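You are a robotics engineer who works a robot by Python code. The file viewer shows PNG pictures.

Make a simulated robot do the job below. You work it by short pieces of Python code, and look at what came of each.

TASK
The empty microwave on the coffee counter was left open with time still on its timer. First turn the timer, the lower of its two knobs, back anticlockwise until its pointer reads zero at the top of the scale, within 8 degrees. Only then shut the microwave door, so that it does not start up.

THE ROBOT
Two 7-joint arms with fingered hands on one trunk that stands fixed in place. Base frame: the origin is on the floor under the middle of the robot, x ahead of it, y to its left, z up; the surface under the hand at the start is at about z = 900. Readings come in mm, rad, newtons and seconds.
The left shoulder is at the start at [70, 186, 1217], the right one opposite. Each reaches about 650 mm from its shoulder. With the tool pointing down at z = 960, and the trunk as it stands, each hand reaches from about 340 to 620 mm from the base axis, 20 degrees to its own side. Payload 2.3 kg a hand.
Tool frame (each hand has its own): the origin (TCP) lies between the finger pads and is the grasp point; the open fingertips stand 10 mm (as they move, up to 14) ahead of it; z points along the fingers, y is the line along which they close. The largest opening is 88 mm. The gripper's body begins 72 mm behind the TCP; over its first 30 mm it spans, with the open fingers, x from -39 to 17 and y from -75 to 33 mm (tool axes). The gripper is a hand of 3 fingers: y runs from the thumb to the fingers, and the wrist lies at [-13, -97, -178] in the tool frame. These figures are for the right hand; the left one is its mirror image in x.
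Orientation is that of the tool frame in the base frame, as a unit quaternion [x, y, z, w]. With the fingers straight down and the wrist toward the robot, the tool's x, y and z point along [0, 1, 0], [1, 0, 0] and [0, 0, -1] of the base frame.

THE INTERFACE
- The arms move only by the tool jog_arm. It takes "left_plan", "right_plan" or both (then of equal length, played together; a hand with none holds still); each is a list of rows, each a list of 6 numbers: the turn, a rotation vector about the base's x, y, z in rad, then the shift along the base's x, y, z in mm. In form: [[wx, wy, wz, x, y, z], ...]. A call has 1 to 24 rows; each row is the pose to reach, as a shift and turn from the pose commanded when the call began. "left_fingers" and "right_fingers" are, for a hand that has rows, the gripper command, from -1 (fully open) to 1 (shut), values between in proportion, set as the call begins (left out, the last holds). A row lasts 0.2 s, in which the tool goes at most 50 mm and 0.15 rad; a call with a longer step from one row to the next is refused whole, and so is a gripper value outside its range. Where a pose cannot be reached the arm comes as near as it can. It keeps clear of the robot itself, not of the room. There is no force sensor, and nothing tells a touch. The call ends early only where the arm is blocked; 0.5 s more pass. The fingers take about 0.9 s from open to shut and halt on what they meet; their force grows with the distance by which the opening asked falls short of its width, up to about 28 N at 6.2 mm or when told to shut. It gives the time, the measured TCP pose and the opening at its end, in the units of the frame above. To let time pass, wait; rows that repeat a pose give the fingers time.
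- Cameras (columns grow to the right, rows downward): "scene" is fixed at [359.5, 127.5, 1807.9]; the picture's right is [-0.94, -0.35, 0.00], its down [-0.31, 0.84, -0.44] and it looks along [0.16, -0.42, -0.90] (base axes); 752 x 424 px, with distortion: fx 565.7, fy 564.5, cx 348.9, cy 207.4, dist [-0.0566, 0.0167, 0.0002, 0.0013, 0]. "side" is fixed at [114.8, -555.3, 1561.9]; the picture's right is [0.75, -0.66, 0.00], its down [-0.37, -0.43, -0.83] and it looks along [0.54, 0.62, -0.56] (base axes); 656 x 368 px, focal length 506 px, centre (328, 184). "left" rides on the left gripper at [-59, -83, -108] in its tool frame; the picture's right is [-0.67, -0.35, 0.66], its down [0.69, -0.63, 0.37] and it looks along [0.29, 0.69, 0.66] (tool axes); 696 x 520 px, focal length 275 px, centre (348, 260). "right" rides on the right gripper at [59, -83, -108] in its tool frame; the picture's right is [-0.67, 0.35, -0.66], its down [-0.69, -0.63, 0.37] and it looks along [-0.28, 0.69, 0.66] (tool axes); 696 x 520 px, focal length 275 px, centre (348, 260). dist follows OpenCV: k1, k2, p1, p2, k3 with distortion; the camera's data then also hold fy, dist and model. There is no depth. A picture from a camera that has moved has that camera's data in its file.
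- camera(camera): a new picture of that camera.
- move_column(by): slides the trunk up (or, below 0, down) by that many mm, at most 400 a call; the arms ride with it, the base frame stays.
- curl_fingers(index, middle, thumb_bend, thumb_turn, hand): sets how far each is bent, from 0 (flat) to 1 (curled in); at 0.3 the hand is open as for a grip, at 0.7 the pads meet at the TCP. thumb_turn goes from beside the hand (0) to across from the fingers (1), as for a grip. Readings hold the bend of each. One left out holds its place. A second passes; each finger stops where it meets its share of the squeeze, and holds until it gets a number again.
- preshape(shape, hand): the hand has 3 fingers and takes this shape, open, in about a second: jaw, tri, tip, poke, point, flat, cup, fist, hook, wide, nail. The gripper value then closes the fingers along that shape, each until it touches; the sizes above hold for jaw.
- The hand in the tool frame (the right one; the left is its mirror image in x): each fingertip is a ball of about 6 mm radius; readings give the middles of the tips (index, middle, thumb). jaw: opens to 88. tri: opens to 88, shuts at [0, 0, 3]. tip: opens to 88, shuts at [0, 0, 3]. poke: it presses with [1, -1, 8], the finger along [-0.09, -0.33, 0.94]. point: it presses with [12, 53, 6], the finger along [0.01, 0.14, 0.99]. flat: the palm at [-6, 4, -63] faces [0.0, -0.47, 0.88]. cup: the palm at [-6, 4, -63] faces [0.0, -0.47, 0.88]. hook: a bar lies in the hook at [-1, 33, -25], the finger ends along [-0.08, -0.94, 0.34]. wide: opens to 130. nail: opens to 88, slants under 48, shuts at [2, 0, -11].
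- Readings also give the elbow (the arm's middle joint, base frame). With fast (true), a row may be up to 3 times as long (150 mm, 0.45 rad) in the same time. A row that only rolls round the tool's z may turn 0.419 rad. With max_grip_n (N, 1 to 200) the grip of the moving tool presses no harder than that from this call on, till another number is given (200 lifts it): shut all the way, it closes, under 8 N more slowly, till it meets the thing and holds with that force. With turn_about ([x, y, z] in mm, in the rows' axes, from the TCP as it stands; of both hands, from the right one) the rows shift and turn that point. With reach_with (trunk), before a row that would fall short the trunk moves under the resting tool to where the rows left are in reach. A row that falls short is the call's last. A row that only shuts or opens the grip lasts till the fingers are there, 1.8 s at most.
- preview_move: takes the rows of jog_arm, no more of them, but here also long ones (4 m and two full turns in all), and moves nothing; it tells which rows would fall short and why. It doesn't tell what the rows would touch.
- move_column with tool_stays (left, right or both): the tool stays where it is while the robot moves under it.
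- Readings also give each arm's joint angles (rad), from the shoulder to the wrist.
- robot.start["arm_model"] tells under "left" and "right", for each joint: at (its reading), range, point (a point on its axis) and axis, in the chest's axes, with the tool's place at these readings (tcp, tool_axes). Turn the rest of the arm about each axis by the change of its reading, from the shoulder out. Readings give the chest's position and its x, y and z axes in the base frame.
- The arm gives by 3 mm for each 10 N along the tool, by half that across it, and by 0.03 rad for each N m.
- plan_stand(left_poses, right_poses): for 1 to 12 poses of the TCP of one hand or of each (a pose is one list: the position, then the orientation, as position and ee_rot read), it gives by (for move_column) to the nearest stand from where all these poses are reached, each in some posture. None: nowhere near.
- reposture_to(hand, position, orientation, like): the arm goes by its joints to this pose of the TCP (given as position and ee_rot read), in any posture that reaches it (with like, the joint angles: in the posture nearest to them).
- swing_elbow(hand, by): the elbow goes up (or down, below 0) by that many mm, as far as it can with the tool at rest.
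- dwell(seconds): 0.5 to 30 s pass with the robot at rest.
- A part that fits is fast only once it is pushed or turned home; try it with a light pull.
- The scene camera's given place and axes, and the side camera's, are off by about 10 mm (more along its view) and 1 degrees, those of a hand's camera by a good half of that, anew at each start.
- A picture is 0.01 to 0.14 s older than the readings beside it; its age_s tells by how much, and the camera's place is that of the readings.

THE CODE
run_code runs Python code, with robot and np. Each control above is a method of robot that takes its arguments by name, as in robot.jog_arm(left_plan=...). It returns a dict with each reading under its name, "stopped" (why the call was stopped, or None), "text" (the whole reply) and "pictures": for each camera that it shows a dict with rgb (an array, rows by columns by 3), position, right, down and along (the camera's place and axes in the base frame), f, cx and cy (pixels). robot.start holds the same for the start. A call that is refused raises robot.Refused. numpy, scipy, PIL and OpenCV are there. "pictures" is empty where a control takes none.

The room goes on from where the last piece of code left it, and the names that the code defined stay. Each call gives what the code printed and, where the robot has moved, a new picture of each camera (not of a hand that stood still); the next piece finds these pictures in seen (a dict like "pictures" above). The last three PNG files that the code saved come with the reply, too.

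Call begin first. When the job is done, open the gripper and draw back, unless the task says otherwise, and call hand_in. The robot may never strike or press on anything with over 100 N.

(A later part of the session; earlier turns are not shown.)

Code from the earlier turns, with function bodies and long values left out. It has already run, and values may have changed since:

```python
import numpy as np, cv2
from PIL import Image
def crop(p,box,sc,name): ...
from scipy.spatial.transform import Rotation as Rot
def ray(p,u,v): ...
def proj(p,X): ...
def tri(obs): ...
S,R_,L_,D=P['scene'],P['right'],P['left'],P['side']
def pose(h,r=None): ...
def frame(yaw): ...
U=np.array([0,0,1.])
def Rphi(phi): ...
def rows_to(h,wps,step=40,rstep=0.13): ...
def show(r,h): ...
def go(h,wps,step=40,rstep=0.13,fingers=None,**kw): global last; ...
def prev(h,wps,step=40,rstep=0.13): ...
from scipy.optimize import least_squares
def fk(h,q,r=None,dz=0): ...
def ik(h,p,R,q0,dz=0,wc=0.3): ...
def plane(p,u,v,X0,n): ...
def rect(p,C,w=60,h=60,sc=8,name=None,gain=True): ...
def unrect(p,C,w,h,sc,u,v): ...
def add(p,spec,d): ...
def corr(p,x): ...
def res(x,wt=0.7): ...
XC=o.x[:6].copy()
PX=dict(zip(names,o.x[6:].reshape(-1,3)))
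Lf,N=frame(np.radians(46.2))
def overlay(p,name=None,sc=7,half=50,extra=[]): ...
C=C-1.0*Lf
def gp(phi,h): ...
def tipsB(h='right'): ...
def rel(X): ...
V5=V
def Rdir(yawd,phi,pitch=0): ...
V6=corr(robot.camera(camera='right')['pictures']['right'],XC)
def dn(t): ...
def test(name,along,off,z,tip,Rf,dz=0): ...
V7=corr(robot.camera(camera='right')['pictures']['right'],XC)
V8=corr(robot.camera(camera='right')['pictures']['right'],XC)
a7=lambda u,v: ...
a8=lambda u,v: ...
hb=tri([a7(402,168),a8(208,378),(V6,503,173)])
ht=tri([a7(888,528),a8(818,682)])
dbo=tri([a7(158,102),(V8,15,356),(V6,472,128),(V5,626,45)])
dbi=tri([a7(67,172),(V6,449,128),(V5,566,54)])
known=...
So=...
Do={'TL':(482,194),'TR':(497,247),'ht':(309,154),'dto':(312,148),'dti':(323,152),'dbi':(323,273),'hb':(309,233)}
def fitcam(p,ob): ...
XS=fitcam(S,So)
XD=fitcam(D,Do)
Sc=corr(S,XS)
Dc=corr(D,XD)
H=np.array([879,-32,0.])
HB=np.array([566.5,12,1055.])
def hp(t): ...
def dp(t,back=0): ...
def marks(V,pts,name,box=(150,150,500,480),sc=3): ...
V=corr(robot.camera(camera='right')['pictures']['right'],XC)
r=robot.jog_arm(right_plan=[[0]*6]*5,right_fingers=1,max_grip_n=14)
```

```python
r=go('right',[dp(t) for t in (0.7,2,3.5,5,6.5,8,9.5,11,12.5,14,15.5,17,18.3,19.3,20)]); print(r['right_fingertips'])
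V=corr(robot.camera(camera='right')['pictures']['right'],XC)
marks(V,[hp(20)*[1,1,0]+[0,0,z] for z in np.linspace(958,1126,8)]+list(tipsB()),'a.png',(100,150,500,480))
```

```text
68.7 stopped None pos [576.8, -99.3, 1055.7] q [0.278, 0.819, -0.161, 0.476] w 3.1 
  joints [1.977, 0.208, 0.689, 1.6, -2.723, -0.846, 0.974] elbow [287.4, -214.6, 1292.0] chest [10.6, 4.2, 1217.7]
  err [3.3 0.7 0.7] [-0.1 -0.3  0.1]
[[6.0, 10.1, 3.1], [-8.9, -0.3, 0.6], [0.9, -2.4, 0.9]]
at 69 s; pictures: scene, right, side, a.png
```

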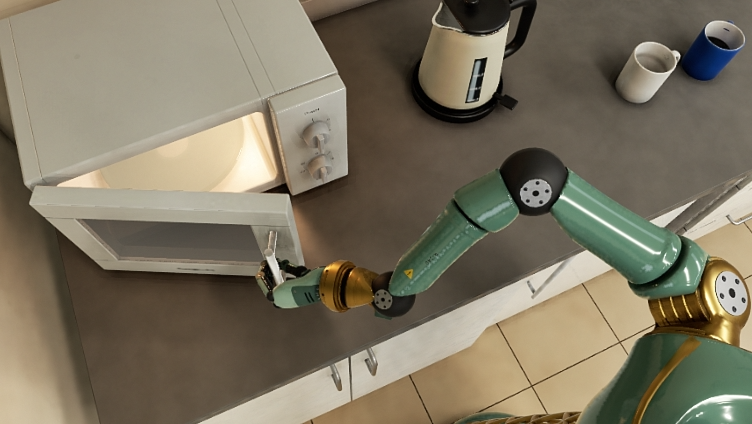

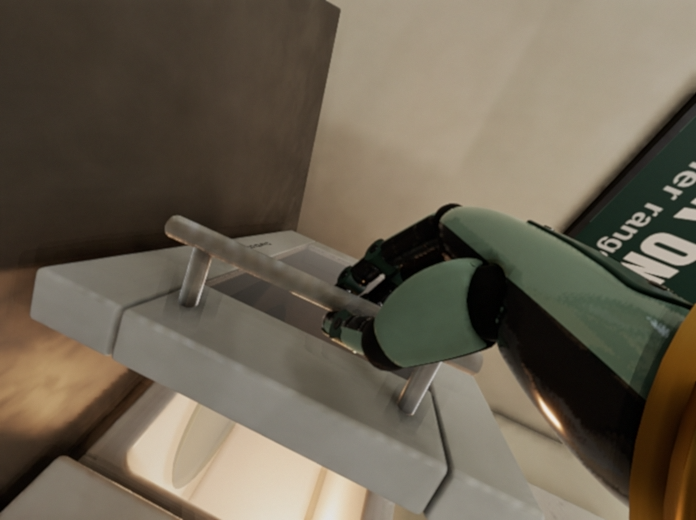

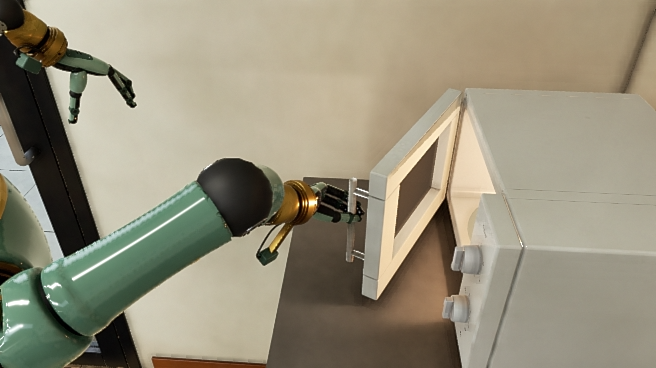

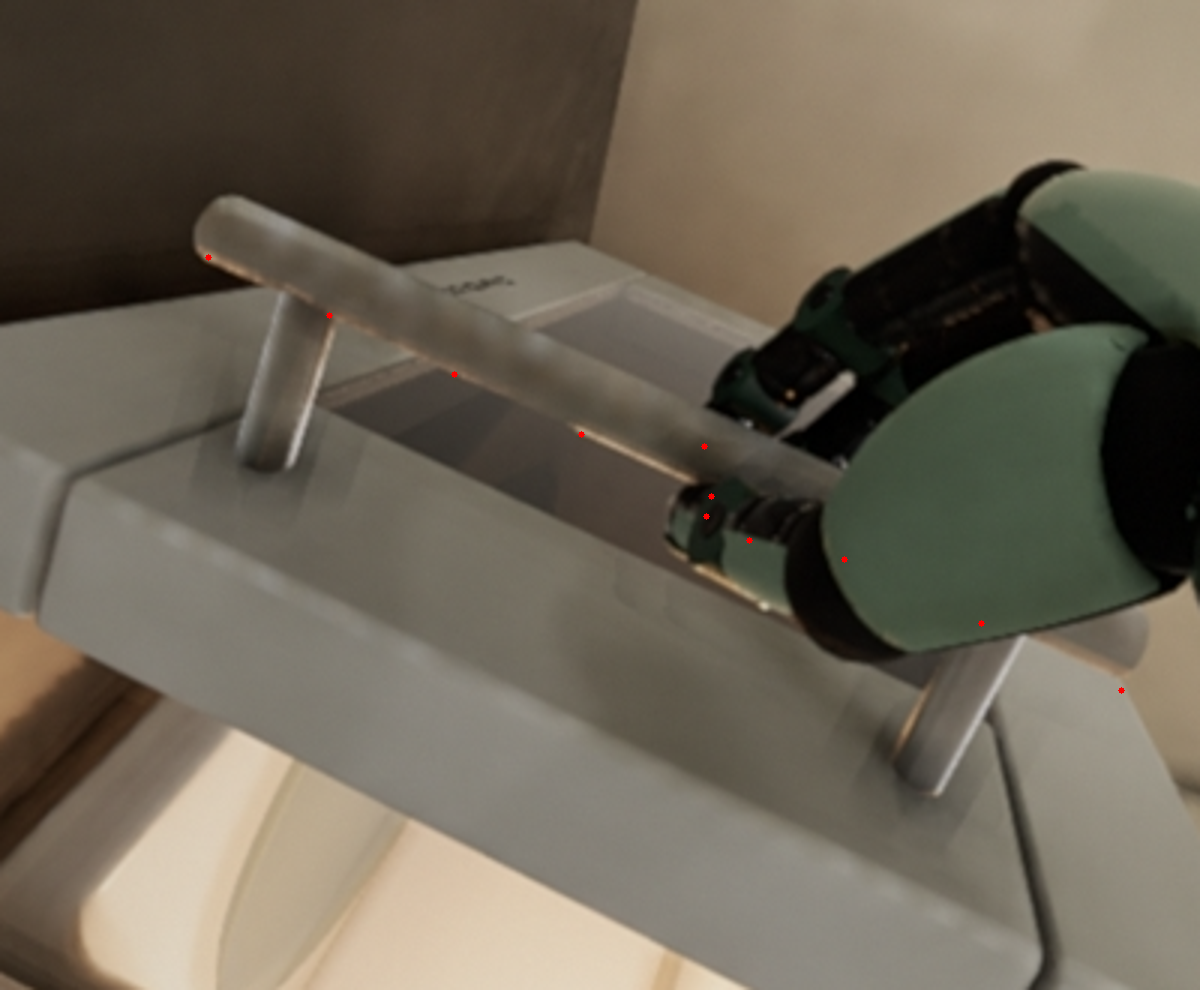

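```python
a9=lambda u,v:(V,100+u/3,150+v/3)
print(plane(*a9(222,228),[0,0,958],U),plane(*a9(1128,645),[0,0,1126.5],U),hp(20))
print('seam',plane(*a9(68,477),[0,0,961.9],U),'corner',plane(V,38,268,[0,0,915.4],U))
S2=corr(seen['scene'],XS); D2=corr(seen['side'],XD)
crop(S2,(230,170,330,300),7,'a.png'); crop(D2,(330,150,420,310),6,'b.png'); crop(S2,(0,150,110,260),8,'c.png')
print(tri([a9(222,228),(D2,350,260)]),tri([a9(1128,645),(D2,353,179)]))
```

```text
[569.61 -91.95 958.  ] [ 574.46  -90.77 1126.5 ] [ 570.3   -97.53 1055.  ]
seam [ 561.23 -136.43  961.9 ] corner [ 560.6  -136.76  915.4 ]
(array([573.6, -91.8, 955.9]), [0.7, 0.7]) (array([ 573.2,  -90.5, 1126.1]), [0.3, 0.3])
at 69 s; pictures: a.png, b.png, c.png
```

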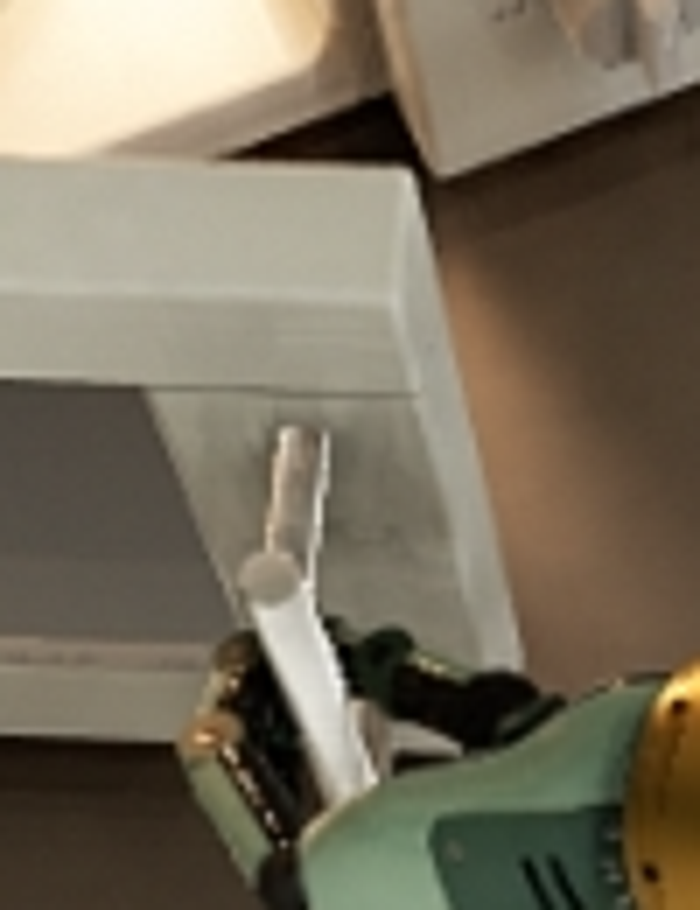

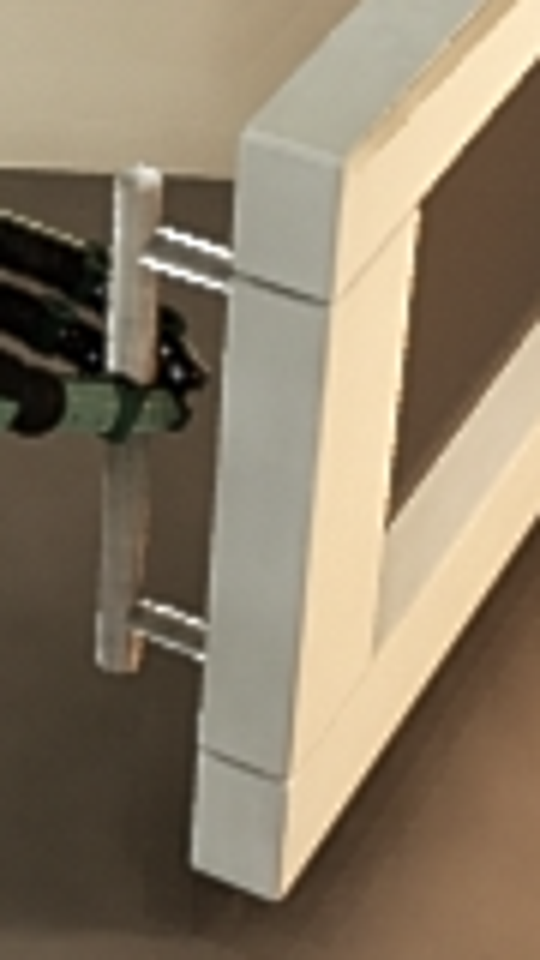

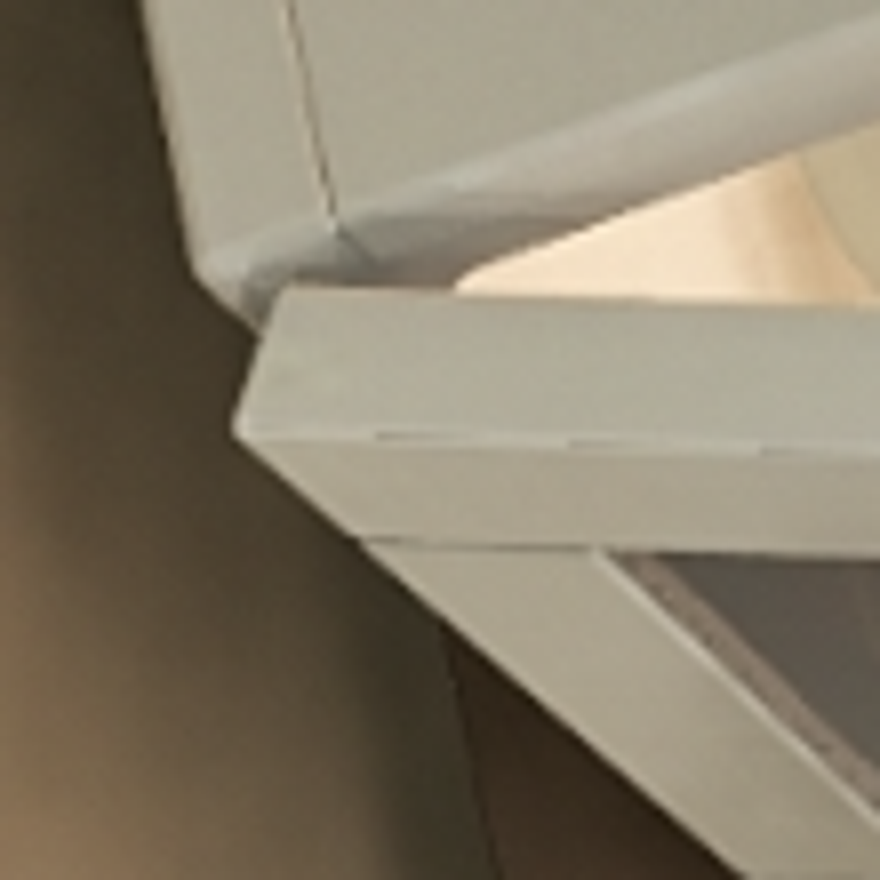

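```python
H=np.array([881,-22.5,0.])
r=go('right',[dp(t) for t in (20.7,22,23.5,25,26.5,28,29.5,31,32.5,34,35.5,37,38.5,39.7,40.5,41)]); print(r['right_fingertips'])
V=corr(robot.camera(camera='right')['pictures']['right'],XC)
marks(V,[hp(41)*[1,1,0]+[0,0,z] for z in np.linspace(958,1126,8)]+list(tipsB()),'a.png',(0,150,500,520),2)
crop(robot.camera(camera='side')['pictures']['side'],(390,150,530,340),5,'b.png')
crop(robot.camera(camera='scene')['pictures']['scene'],(210,70,370,240),6,'c.png')
```

```text
72.3 stopped None pos [624.7, -204.5, 1055.4] q [0.252, 0.827, -0.149, 0.481] w 2.3 
  joints [1.798, 0.562, 0.878, 1.314, -2.857, -0.433, 0.618] elbow [271.9, -293.4, 1249.9] chest [5.2, 1.9, 1216.2]
  err [0.4 0.5 0.4] [-0.4 -0.2 -0.2]
[[5.7, 4.9, 1.9], [-8.9, -0.3, 0.6], [1.1, 0.7, -0.8]]
at 72 s; pictures: scene, right, side, a.png, b.png, c.png
```

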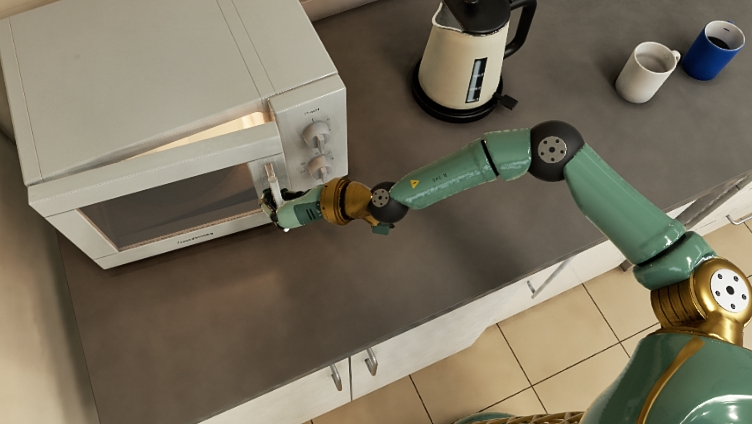

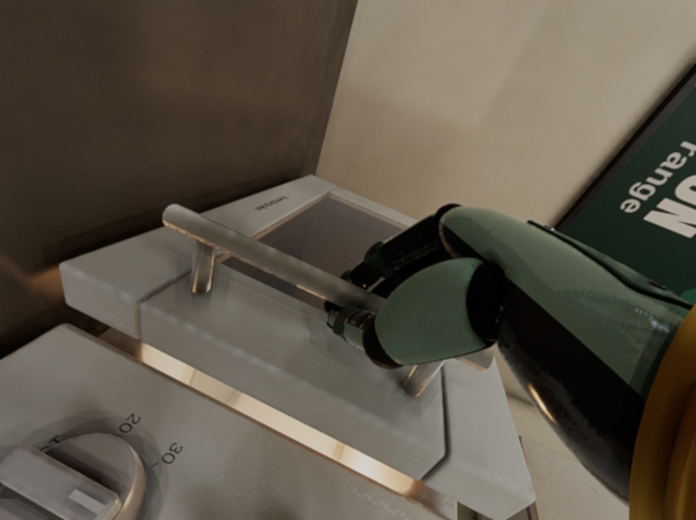

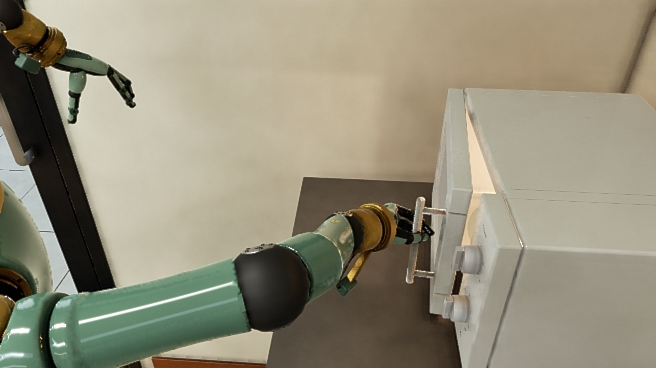

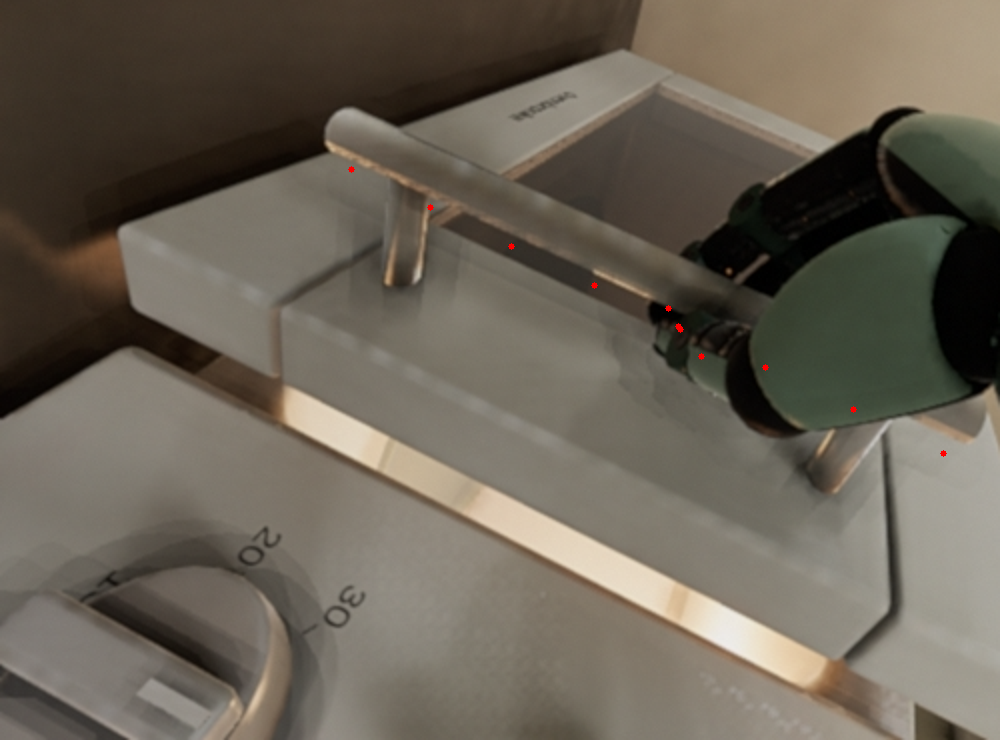

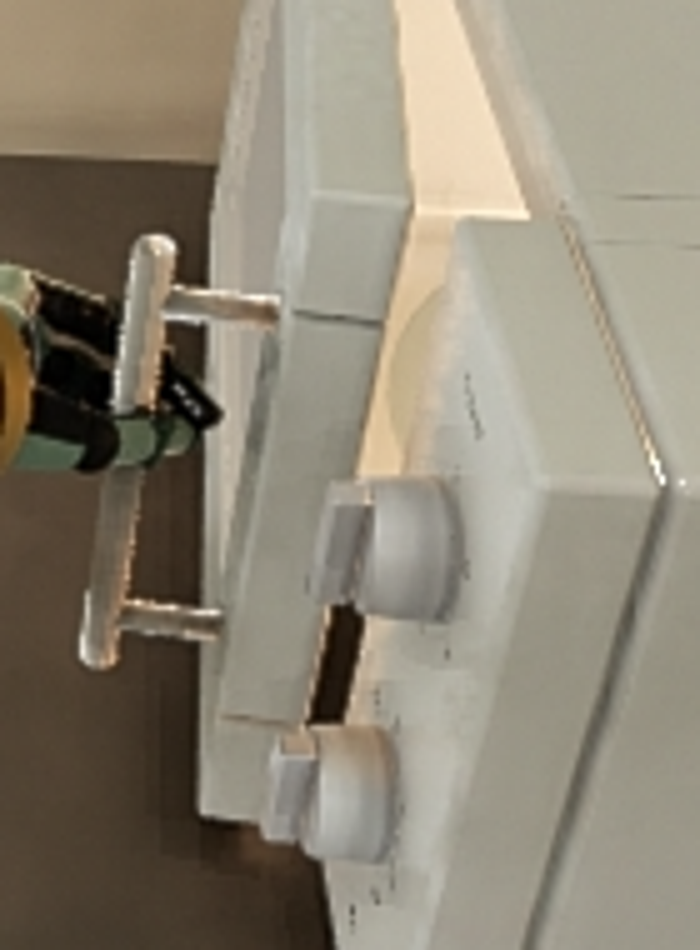

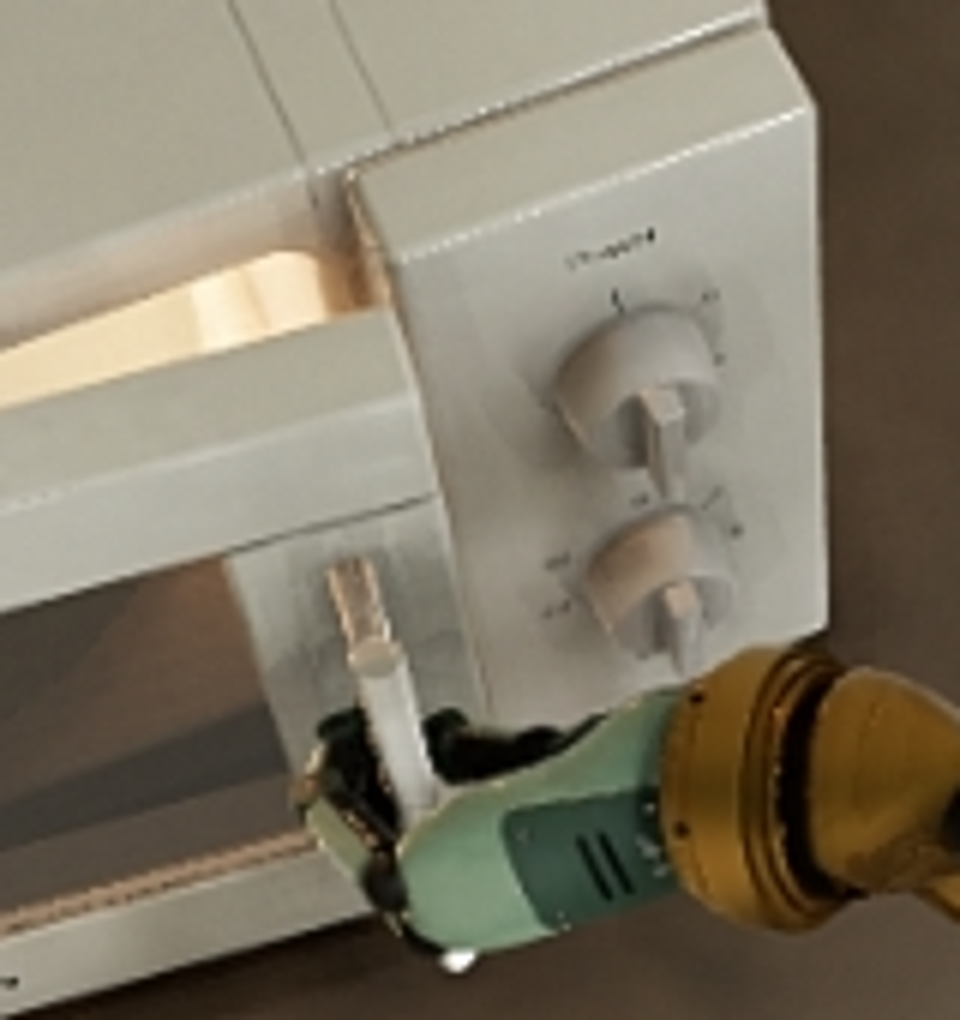

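```python
prev('right',[dp(t) for t in (43,45,47,49,51)])
r=go('right',[dp(t) for t in np.linspace(41.5,47.5,13)]); print(r['right_fingertips'],rel(tipsB()))
def look():
    global V
    V=corr(robot.camera(camera='right')['pictures']['right'],XC)
    crop(robot.camera(camera='side')['pictures']['side'],(410,150,550,340),5,'b.png')
    crop(robot.camera(camera='scene')['pictures']['scene'],(210,60,370,230),6,'c.png')
look()
```

```text
every row is in reach
right fingertips at the last pose, as now bent (base frame): [[660.0, -243.0, 1050.0], [663.0, -251.0, 1063.0], [658.0, -246.0, 1055.0]]
75.9 stopped None pos [646.5, -234.7, 1056.1] q [0.246, 0.829, -0.146, 0.481] w 2.0 
  joints [1.688, 0.569, 0.995, 1.068, -2.676, -0.244, 0.319] elbow [270.9, -292.4, 1231.1] chest [4.2, 1.6, 1218.1]
  err [ 0.1 -1.5  1.1] [-0.4 -0.1 -0.2]
[[5.7, 4.9, 1.9], [-8.9, -0.3, 0.6], [-0.1, 1.3, -0.7]] [[-90.21  51.02  19.47]
 [-86.28  64.37  12.54]
 [-86.81  57.36  18.22]]
at 76 s; pictures: scene, right, side, b.png, c.png
```

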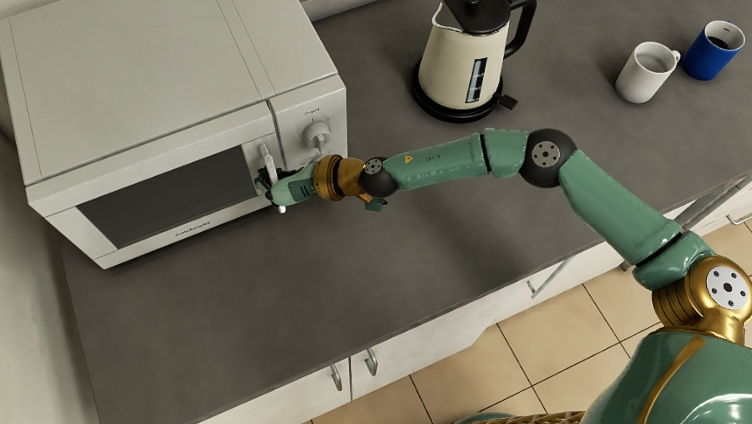

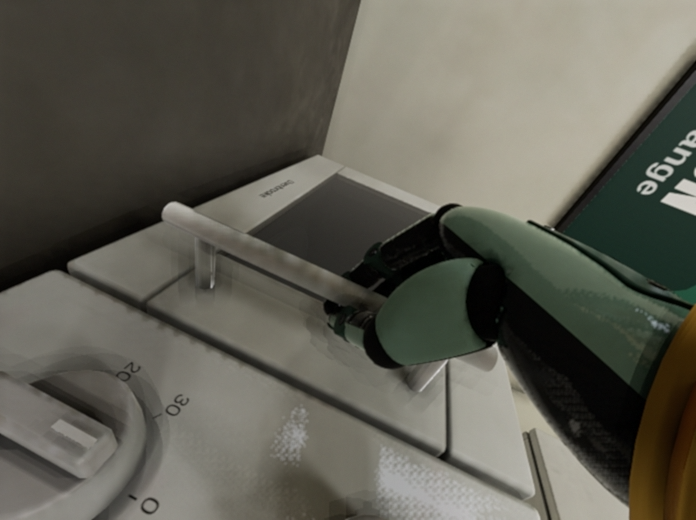

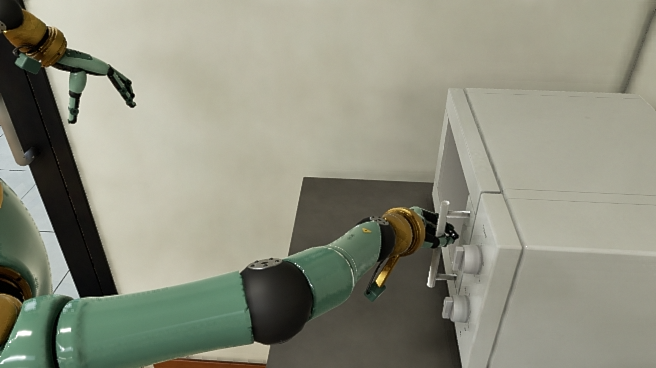

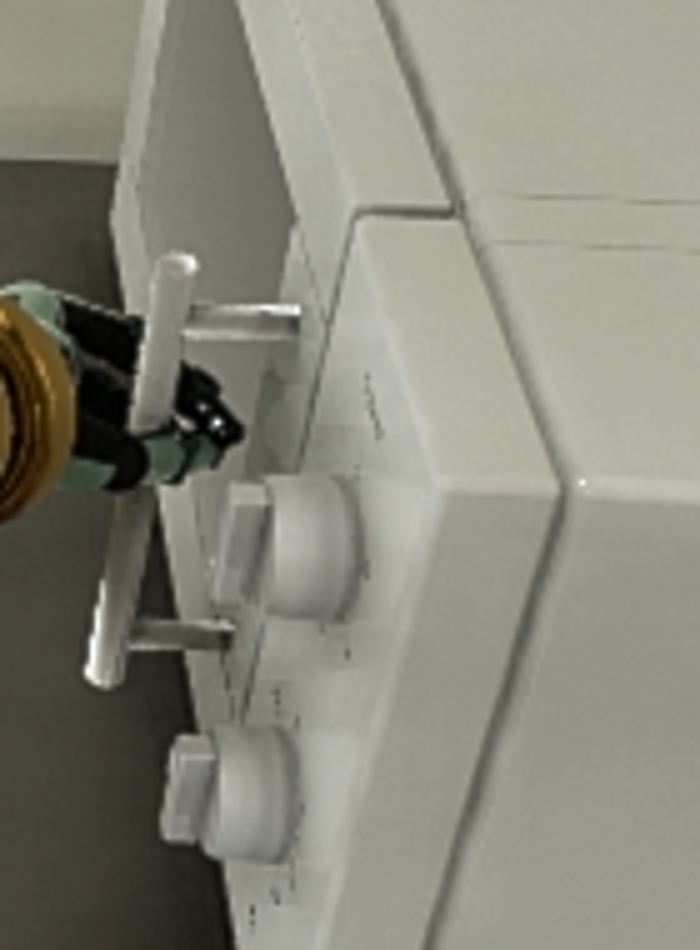

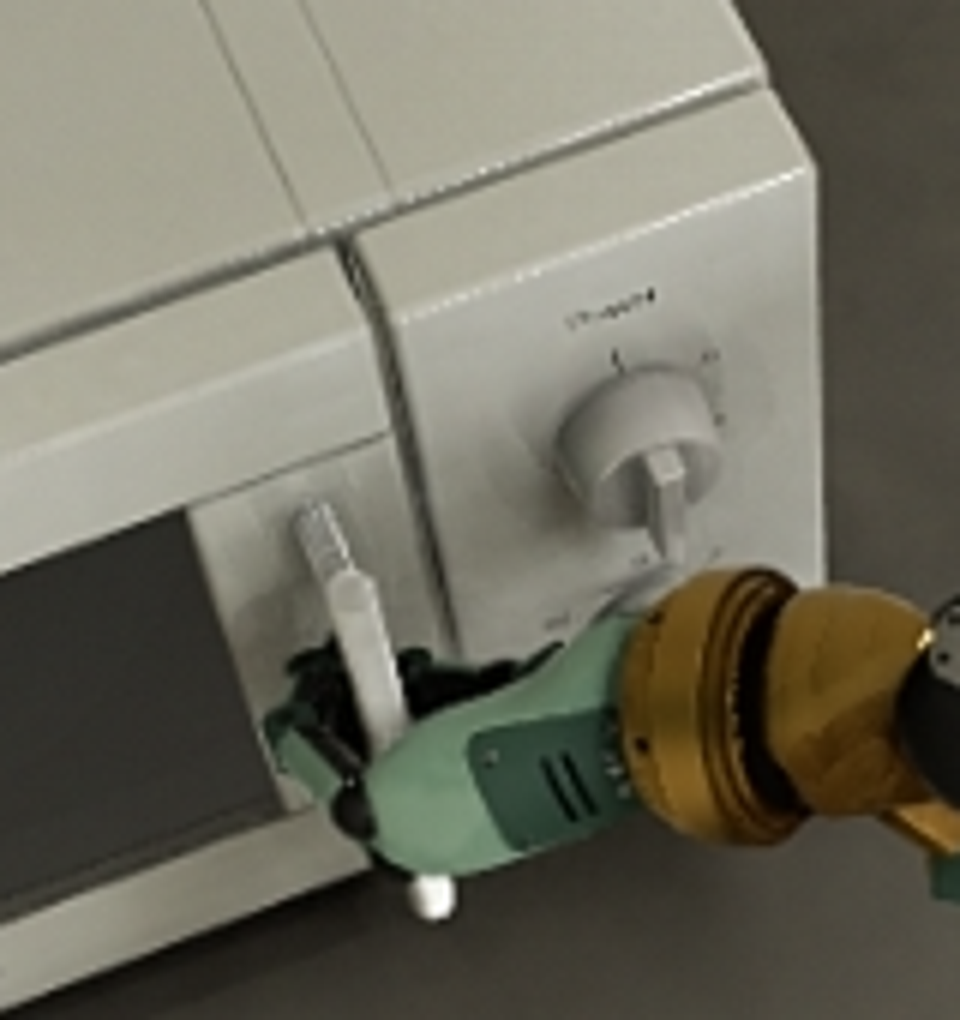

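```python
r=go('right',[dp(t) for t in np.linspace(47.8,49.2,6)]); print(r['right_fingertips'],rel(tipsB()))
look()
```

```text
77.6 stopped None pos [651.9, -238.5, 1056.1] q [0.245, 0.829, -0.146, 0.481] w 0.4 
  joints [1.691, 0.545, 0.956, 1.004, -2.634, -0.194, 0.309] elbow [274.7, -291.0, 1230.2] chest [4.5, 1.8, 1218.1]
  err [-0.8  1.7  1.1] [-0.5 -0.1 -0.1]
[[6.0, 4.0, 2.2], [-8.9, -0.3, 0.6], [-0.1, 1.3, -0.7]] [[-90.33  50.61  12.67]
 [-87.29  64.38   6.02]
 [-87.81  57.36  11.69]]
at 78 s; pictures: scene, right, side, b.png, c.png
```

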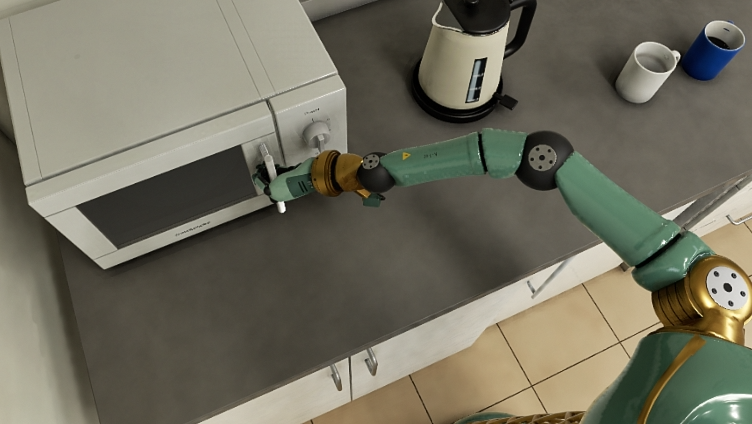

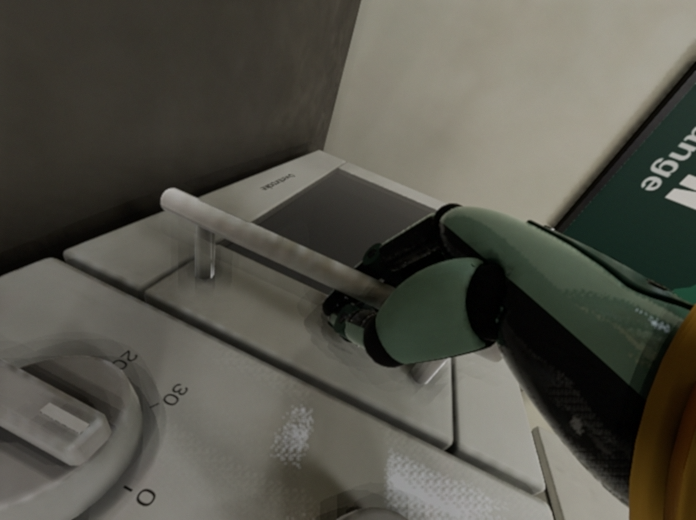

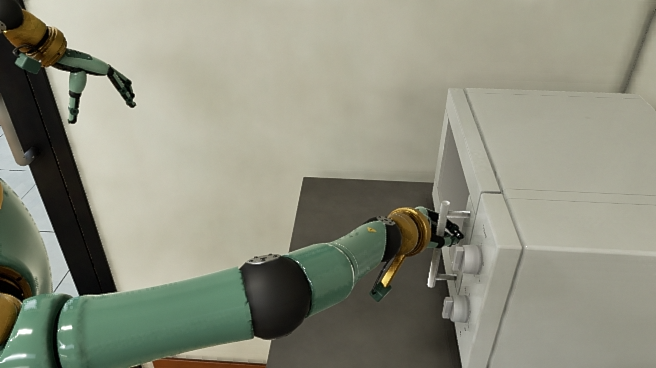

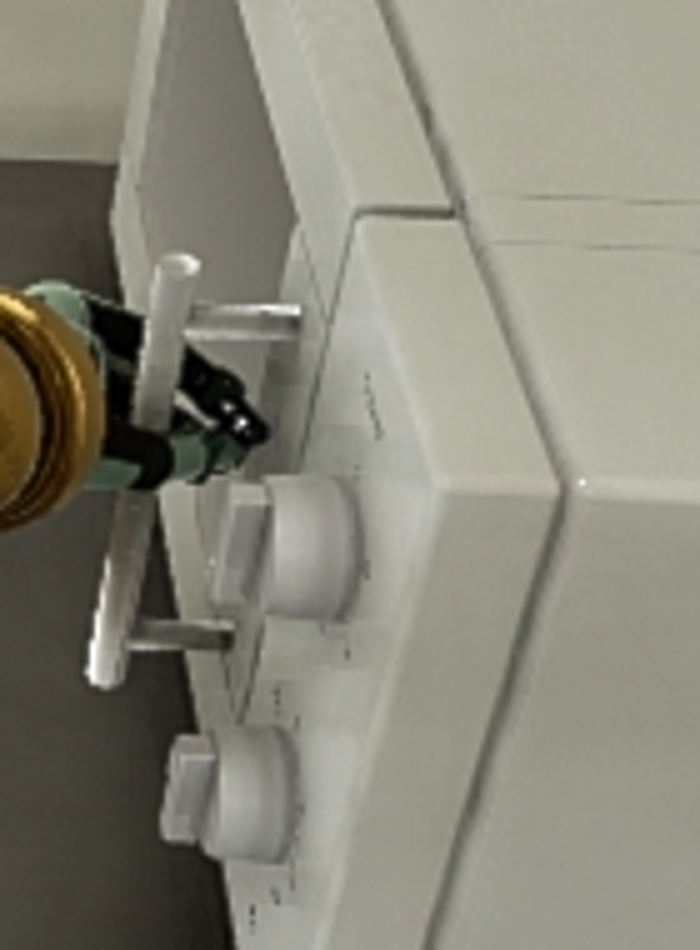

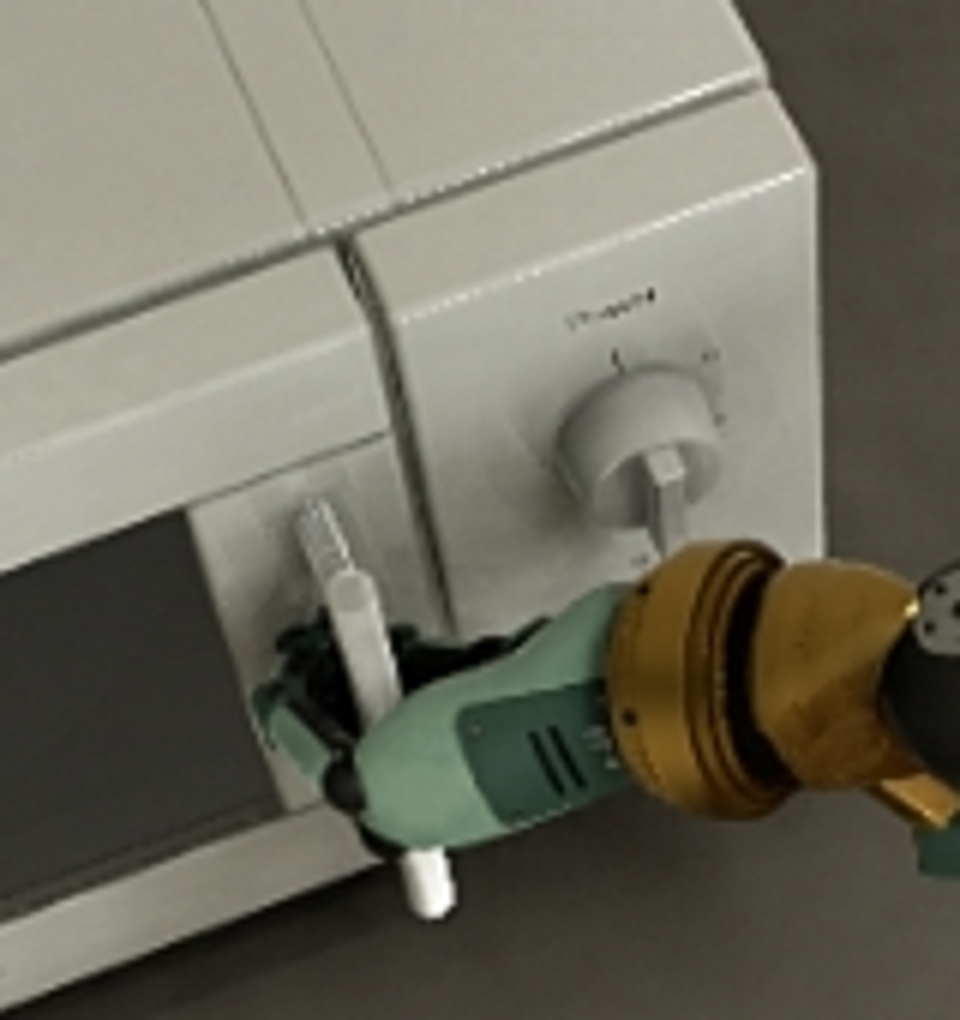

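```python
r=go('right',[dp(t) for t in (48.6,48,47.7)])
r=robot.jog_arm(right_plan=[[0]*6]*5,right_fingers=0.0); last=r; show(r,'right'); print(rel(tipsB()))
assert r['right_gripper_width']>38
r=go('right',[dp(47.7,75)],step=7); print(rel(tipsB()))
look()
```

```text
78.7 stopped None pos [646.9, -234.9, 1056.0] q [0.245, 0.829, -0.146, 0.481] w 0.5 
  joints [1.693, 0.569, 0.991, 1.07, -2.669, -0.244, 0.316] elbow [271.3, -294.1, 1230.0] chest [6.9, 0.3, 1219.9]
  err [-0.3 -0.8  1. ] [-0.5 -0.1 -0.1]
80.6 stopped None pos [646.4, -234.7, 1056.0] q [0.245, 0.829, -0.146, 0.481] w 44.0 
  joints [1.691, 0.567, 0.99, 1.068, -2.667, -0.243, 0.314] elbow [271.3, -294.1, 1230.0] chest [4.9, 0.8, 1219.8]
[[-113.76   50.68   21.59]
 [-114.17   62.97   16.07]
 [ -57.77   55.81   10.52]]
83.3 stopped None pos [583.1, -194.6, 1055.8] q [0.246, 0.829, -0.146, 0.48] w 44.0 
  joints [1.698, 0.754, 1.14, 1.627, -2.841, -0.656, 0.375] elbow [253.0, -329.5, 1225.9] chest [5.3, 1.3, 1213.7]
  err [-1.2 -1.4  0.8] [-0.4 -0.  -0.3]
[[-98.9   50.49  94.99]
 [-99.29  62.77  89.44]
 [-42.89  55.59  84.02]]
at 83 s; pictures: scene, right, side, b.png, c.png
```

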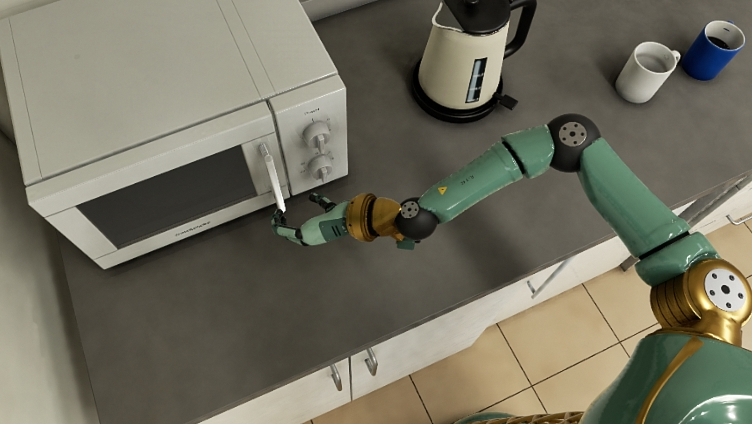

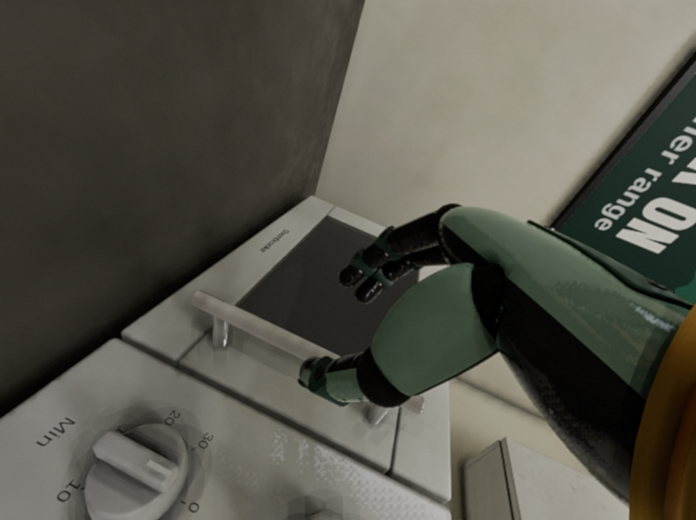

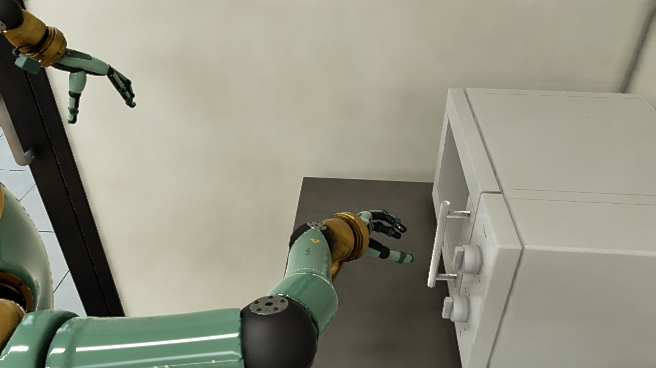

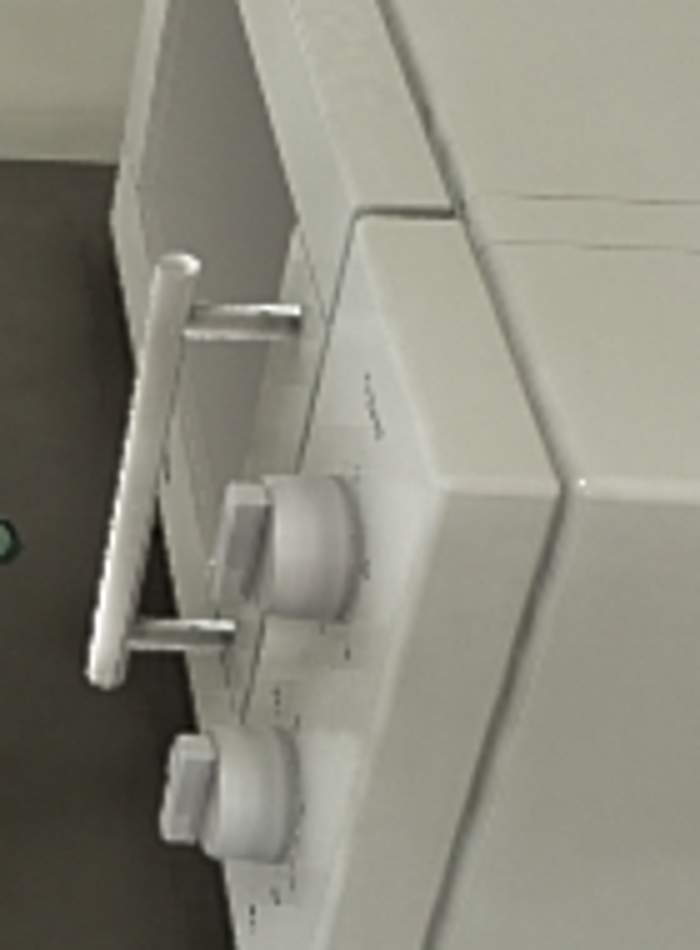

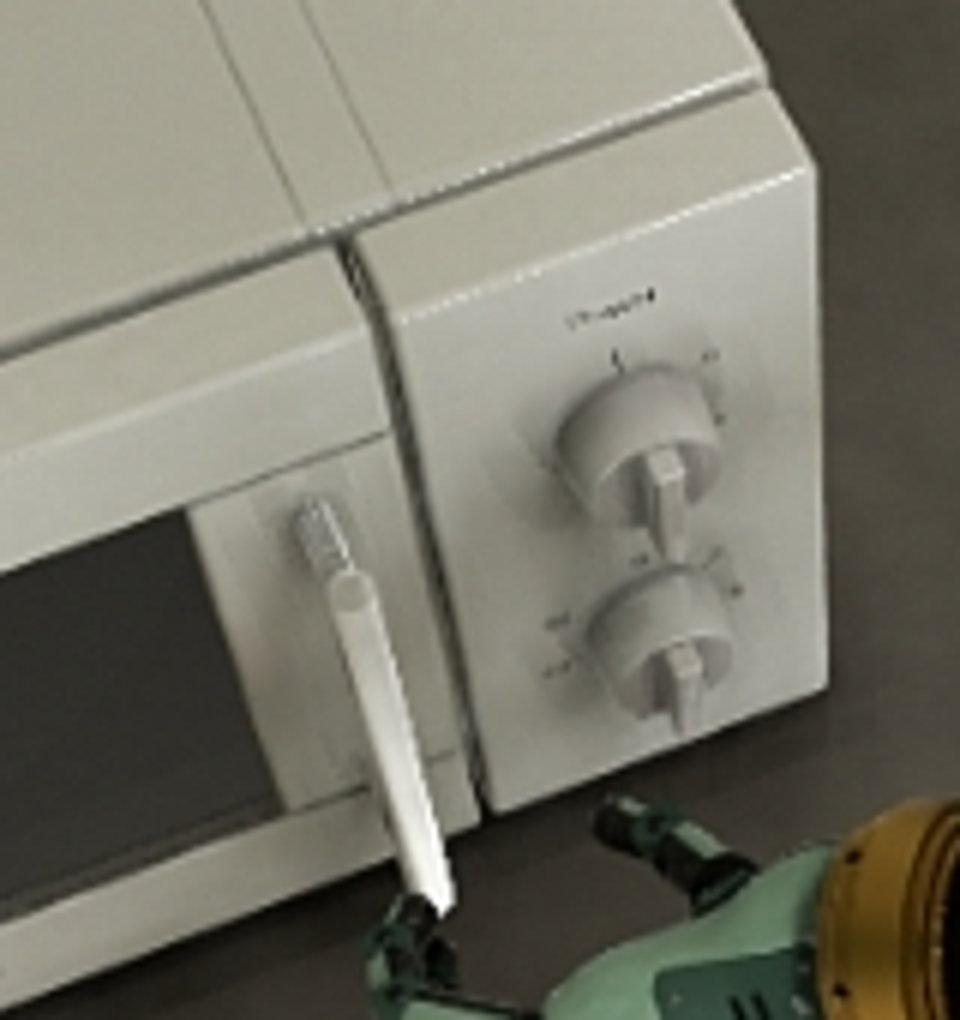

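```python
W=([500,-175,1090],Rdir(-35,55,15))
prev('right',[W])
r=go('right',[W],step=15,rstep=0.07,fingers=-1)
r=robot.dwell(seconds=4); last=r
V=corr(robot.camera(camera='right')['pictures']['right'],XC)
rect(V,C+40*U+20*Lf,90,110,4,'a.png');
```

```text
every row is in reach
right fingertips at the last pose, as now bent (base frame): [[510.0, -158.0, 1070.0], [516.0, -153.0, 1082.0], [491.0, -199.0, 1106.0]]
86.5 stopped None pos [497.9, -174.1, 1088.5] q [0.001, 0.793, -0.35, 0.499] w 85.5 
  joints [2.089, 0.684, 0.876, 2.105, -2.546, -1.038, -0.075] elbow [240.0, -314.9, 1291.4] chest [4.9, 1.7, 1213.7]
  err [-2.1  0.9 -1.5] [-0.  -0.1 -0.1]
at 90 s; pictures: scene, right, side, a.png
```

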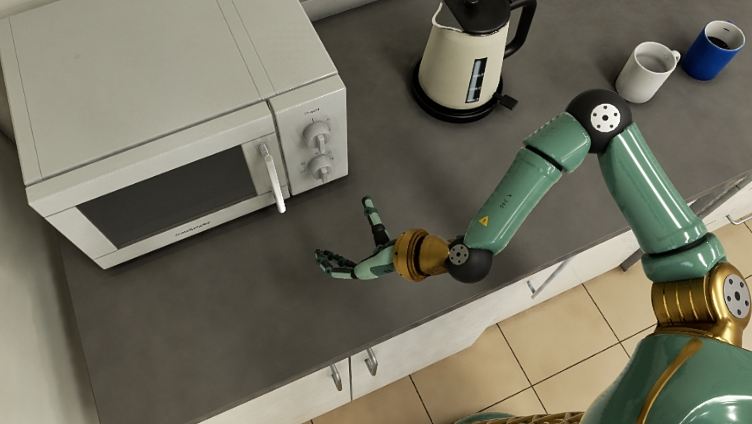

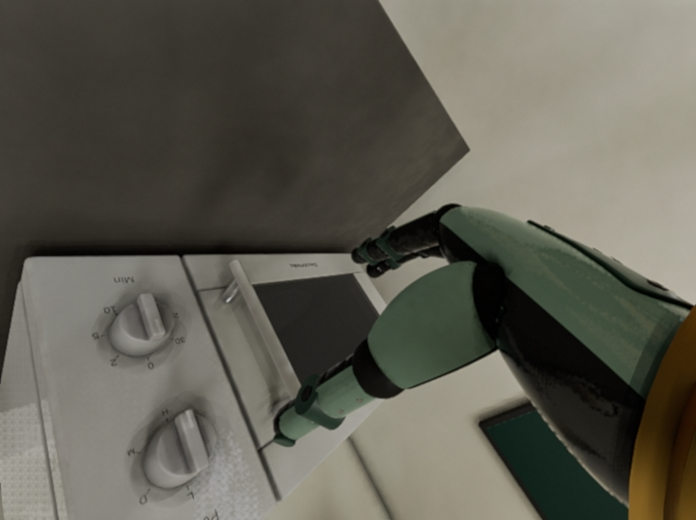

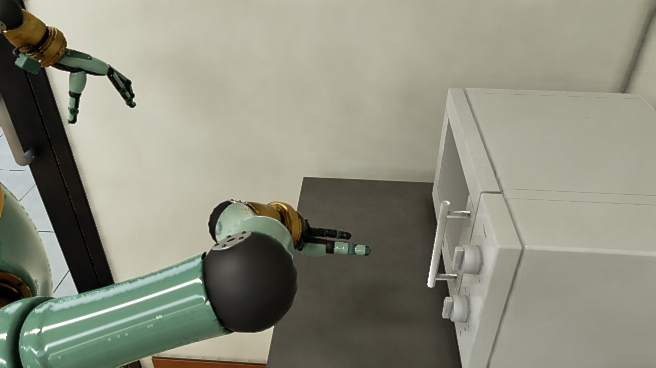

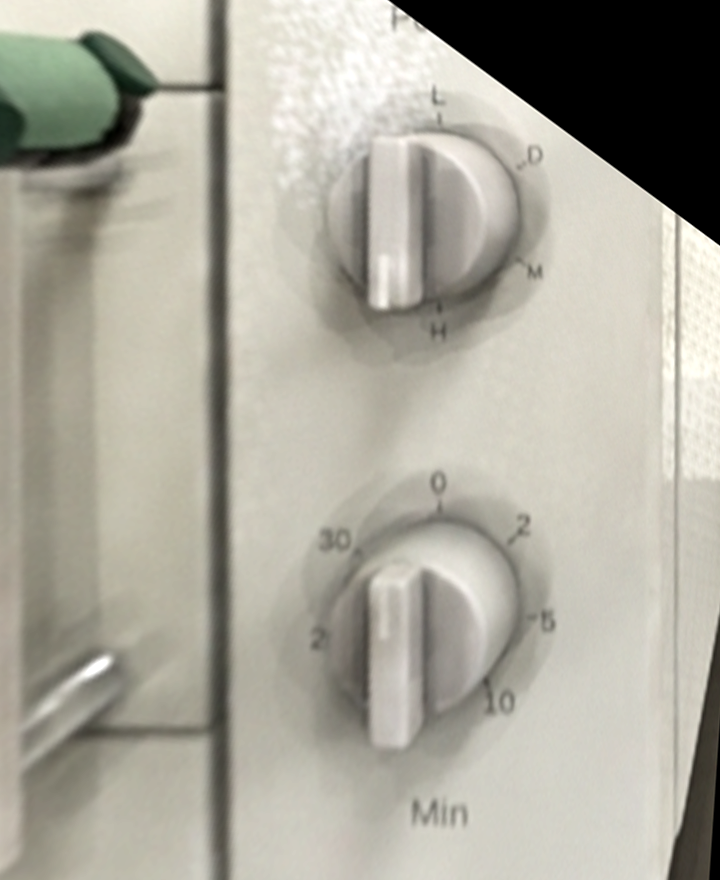

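Request:
hand_in()

```text
Handed in.
```

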